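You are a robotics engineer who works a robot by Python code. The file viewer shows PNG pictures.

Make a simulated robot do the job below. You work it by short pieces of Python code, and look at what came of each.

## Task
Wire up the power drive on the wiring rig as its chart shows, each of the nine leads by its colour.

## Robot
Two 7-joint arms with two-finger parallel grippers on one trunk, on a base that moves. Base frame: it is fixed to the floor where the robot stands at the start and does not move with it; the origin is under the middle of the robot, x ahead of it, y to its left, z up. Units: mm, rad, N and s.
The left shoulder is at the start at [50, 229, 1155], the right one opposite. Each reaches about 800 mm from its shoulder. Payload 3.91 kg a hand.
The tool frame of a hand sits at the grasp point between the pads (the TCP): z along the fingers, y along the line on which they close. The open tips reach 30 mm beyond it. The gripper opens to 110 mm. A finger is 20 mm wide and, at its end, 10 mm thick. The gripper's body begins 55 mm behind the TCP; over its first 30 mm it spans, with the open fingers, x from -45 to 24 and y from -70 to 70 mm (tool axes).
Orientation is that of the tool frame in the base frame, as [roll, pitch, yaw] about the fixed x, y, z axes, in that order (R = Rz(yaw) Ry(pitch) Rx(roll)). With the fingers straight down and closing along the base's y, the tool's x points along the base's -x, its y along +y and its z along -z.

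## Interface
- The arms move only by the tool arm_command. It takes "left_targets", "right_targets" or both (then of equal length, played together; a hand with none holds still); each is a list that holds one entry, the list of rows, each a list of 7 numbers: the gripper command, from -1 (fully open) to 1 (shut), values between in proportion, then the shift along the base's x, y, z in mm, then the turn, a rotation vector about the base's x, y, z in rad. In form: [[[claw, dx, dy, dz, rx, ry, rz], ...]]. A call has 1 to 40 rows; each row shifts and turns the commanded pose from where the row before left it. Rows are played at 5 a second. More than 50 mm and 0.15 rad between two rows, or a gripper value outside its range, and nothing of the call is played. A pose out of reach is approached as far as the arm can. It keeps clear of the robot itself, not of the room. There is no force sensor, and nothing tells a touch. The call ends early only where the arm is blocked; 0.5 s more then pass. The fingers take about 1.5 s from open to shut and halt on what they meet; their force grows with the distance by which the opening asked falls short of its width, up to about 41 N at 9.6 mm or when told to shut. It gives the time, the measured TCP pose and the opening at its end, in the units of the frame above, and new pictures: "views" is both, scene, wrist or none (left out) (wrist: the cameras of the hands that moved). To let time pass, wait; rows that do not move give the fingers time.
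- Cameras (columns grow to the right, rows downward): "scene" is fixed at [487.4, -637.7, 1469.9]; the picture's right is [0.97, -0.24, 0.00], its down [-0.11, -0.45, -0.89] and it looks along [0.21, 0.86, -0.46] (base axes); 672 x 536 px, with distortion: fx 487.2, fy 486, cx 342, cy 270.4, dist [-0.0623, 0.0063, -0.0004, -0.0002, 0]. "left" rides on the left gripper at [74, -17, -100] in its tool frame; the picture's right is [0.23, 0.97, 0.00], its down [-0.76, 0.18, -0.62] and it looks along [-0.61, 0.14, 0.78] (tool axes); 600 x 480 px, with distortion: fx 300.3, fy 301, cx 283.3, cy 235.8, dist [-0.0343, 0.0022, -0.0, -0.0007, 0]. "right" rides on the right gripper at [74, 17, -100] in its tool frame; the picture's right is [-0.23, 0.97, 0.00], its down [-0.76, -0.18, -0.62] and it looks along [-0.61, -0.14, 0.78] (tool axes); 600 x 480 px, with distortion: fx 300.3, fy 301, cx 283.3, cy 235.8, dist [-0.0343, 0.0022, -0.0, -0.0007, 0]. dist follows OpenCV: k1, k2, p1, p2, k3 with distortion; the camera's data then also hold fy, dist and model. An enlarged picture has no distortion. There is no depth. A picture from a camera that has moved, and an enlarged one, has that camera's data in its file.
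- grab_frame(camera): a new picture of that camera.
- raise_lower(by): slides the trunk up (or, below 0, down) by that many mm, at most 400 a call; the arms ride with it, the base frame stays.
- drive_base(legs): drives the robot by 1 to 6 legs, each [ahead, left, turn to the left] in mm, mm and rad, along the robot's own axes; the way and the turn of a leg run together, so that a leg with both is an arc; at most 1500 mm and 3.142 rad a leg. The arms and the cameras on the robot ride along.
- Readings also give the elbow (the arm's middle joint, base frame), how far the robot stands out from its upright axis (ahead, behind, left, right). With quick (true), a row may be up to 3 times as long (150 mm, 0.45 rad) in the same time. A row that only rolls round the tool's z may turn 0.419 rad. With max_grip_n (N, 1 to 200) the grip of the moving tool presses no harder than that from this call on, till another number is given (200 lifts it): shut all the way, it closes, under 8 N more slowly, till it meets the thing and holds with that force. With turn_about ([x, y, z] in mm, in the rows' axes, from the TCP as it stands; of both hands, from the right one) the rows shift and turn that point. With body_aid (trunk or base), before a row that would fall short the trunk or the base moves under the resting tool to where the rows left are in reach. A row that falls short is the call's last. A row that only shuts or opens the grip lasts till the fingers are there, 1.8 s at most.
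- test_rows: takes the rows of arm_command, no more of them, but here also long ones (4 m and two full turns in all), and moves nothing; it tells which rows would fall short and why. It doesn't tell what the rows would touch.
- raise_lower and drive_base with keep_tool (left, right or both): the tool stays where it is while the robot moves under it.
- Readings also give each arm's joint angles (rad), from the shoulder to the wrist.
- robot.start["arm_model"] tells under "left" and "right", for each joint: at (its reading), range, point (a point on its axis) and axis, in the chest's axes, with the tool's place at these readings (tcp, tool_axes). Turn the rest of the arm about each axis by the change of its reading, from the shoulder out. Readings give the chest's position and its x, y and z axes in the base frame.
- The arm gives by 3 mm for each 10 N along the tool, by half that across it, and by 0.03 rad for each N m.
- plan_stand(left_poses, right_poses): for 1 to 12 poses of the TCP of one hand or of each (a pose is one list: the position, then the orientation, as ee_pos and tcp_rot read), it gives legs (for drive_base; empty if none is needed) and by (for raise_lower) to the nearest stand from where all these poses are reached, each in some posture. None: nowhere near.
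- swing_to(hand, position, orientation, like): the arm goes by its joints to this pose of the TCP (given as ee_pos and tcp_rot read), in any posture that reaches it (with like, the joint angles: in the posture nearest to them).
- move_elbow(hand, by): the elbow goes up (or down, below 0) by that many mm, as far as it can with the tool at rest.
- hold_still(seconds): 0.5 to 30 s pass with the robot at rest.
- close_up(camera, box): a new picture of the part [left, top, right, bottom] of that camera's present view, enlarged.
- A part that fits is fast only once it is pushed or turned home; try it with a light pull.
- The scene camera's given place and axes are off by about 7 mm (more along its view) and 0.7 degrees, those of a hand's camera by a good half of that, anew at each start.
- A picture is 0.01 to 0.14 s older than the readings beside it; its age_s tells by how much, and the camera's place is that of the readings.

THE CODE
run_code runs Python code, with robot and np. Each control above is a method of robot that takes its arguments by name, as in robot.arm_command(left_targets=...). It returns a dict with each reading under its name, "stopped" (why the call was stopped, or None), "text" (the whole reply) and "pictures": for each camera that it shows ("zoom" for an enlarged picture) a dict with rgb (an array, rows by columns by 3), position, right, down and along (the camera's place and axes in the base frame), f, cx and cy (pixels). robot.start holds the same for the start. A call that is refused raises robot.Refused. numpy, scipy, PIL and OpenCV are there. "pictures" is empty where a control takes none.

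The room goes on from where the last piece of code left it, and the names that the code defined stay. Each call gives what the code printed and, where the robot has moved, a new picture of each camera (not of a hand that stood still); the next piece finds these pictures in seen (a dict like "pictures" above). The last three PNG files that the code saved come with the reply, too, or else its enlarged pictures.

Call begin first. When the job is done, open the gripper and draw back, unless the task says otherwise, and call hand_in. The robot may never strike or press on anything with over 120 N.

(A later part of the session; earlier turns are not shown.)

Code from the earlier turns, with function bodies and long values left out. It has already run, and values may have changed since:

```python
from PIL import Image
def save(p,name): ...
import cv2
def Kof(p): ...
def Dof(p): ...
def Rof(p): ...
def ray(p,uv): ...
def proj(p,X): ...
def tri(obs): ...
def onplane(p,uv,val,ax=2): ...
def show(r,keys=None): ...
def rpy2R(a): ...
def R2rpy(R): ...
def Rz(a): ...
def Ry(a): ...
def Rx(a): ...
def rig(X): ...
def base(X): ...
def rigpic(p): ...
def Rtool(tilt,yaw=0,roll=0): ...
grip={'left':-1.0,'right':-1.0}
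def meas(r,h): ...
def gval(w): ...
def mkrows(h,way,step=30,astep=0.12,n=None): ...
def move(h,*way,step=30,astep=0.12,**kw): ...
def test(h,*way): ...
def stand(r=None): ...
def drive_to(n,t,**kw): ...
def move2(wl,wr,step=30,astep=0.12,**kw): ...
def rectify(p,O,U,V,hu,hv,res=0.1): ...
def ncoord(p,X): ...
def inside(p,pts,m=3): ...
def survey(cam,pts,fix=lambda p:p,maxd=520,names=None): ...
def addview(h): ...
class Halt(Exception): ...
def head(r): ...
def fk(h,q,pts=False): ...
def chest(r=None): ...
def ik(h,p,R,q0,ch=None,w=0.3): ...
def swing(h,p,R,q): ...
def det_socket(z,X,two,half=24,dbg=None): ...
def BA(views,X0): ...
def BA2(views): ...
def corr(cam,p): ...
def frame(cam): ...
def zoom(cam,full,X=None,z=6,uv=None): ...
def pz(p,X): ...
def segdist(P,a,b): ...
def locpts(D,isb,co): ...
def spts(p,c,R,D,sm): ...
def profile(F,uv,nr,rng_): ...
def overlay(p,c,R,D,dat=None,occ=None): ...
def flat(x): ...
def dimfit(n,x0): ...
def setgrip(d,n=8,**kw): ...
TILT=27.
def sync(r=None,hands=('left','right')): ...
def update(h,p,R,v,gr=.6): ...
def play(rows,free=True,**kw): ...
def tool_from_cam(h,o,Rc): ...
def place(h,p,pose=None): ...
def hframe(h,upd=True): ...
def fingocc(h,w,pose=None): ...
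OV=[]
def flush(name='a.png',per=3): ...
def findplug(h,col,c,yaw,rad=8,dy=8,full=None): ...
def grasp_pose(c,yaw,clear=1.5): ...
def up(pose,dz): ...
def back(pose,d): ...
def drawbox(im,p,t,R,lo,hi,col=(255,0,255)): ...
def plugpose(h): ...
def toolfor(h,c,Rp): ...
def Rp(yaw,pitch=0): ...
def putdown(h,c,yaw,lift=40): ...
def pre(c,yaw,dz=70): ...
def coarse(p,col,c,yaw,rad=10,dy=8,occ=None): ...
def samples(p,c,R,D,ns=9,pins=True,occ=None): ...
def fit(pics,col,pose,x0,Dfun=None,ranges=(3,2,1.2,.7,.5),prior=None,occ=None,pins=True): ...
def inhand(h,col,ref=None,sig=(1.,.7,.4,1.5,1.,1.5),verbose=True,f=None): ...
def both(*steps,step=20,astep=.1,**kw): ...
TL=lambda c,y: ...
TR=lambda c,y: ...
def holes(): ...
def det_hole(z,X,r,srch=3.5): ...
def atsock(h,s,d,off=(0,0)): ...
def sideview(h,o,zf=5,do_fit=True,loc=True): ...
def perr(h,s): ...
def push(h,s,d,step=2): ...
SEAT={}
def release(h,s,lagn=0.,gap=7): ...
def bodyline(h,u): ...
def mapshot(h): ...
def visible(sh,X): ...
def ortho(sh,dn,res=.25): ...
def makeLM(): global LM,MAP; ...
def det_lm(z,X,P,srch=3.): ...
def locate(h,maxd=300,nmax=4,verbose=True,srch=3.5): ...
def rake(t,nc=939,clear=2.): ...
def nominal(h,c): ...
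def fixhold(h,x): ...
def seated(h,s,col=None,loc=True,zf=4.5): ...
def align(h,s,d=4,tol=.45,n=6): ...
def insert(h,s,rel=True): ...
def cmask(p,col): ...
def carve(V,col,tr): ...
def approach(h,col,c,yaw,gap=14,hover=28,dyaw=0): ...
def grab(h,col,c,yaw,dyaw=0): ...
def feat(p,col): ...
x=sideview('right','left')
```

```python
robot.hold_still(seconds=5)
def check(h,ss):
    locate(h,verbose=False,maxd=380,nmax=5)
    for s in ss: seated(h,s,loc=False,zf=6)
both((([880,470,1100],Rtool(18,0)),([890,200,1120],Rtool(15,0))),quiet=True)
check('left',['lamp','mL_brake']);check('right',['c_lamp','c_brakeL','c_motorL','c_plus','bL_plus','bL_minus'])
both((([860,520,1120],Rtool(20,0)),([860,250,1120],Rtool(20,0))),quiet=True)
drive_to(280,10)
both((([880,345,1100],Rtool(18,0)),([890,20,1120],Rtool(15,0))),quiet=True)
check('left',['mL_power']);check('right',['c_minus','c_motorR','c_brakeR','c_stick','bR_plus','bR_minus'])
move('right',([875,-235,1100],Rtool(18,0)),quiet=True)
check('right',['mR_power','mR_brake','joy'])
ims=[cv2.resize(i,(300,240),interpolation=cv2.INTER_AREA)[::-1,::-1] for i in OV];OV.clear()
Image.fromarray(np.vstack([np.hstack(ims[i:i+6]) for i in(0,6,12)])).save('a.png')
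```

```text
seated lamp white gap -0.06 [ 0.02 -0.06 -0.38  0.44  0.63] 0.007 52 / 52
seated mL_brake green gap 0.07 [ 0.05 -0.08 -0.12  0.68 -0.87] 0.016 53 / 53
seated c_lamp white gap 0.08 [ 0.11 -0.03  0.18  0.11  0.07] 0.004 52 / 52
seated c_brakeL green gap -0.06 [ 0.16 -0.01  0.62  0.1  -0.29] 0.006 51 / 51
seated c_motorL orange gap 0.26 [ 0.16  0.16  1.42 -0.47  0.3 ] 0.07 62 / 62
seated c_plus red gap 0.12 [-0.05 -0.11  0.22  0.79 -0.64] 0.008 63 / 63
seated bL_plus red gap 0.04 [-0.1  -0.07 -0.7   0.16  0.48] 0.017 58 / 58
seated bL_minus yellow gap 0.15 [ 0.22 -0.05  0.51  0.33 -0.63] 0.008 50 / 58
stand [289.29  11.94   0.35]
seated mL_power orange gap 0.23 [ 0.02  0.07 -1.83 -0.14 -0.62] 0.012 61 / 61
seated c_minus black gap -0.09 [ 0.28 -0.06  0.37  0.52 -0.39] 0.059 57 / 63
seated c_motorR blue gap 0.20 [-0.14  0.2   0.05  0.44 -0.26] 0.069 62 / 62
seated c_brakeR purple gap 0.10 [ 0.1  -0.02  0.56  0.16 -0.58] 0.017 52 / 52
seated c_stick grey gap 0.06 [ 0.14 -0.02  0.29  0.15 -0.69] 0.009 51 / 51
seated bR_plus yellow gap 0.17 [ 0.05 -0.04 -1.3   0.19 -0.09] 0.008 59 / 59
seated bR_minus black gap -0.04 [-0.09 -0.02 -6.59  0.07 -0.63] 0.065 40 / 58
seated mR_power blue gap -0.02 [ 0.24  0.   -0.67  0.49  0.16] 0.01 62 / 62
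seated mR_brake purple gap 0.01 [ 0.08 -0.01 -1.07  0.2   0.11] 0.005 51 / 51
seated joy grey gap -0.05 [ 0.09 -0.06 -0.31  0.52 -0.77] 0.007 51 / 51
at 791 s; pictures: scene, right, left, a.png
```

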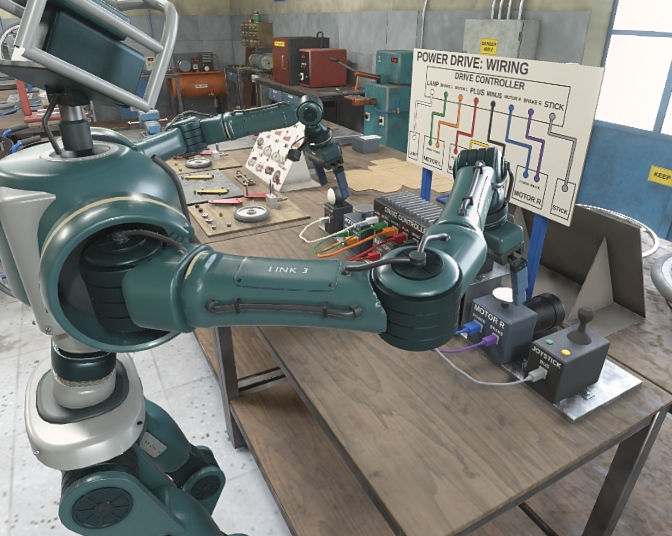

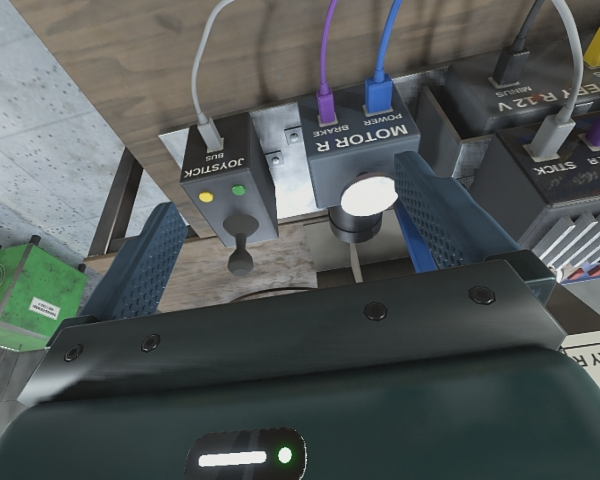

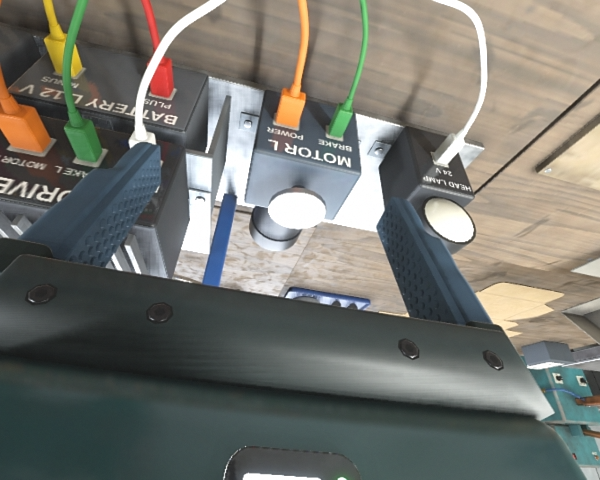

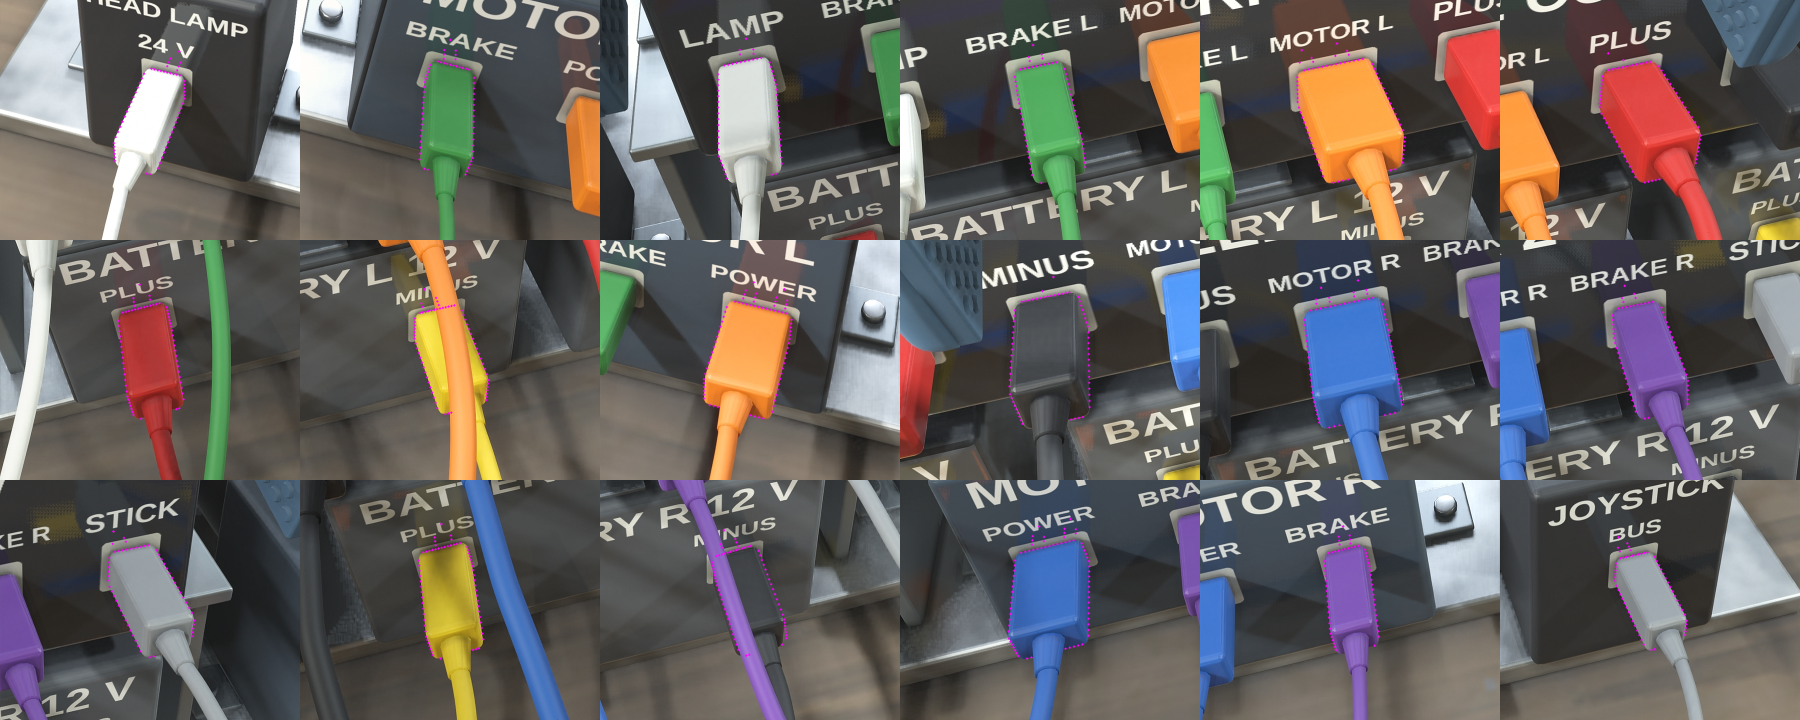

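```python
both((([760,280,1150],Rtool(20,0)),([760,-230,1150],Rtool(20,0))),quiet=True)
drive_to(60,150);r=robot.hold_still(seconds=3);show(r,['left_width','right_width','left_ee_pos','right_ee_pos'])
save(robot.close_up(camera='scene',box=[280,150,620,420])['pictures']['zoom'],'a.png')
```

```text
stand [ 52.94 146.93  -0.51]
{'left_ee_pos': [408.8, 538.3, 1148.3], 'left_width': 110.1, 'right_ee_pos': [533.3, 40.8, 1147.3], 'right_width': 110.1}
at 799 s; pictures: scene, right, left, a.png
```

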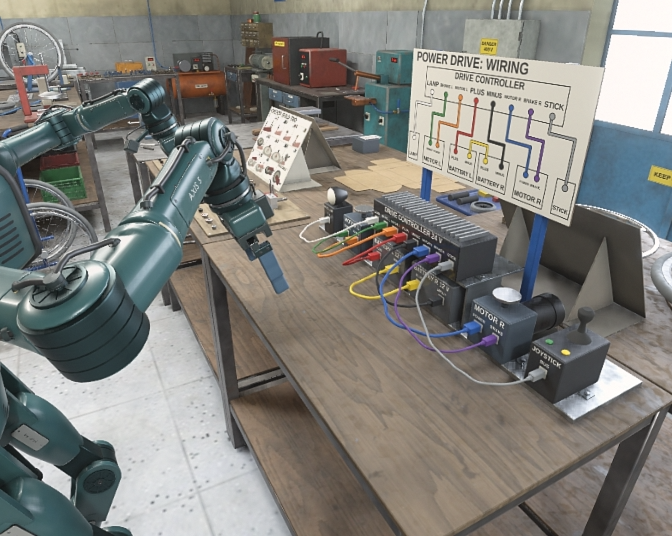

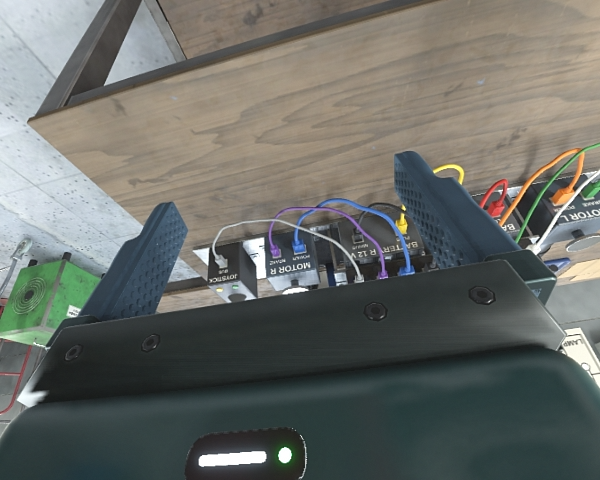

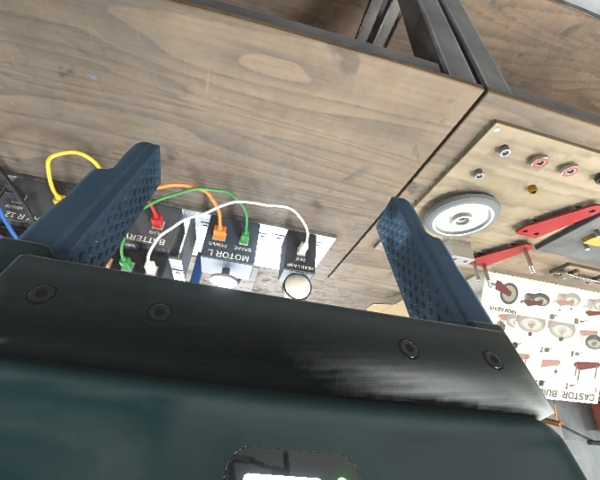

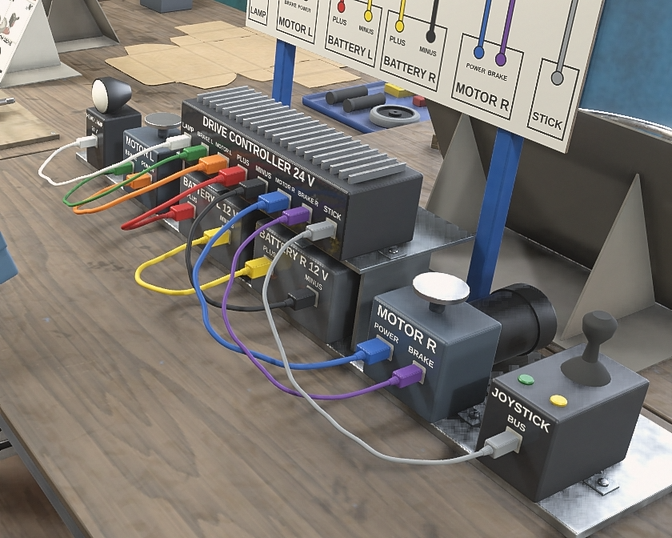

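Request:
hand_in()

```text
Handed in.
```

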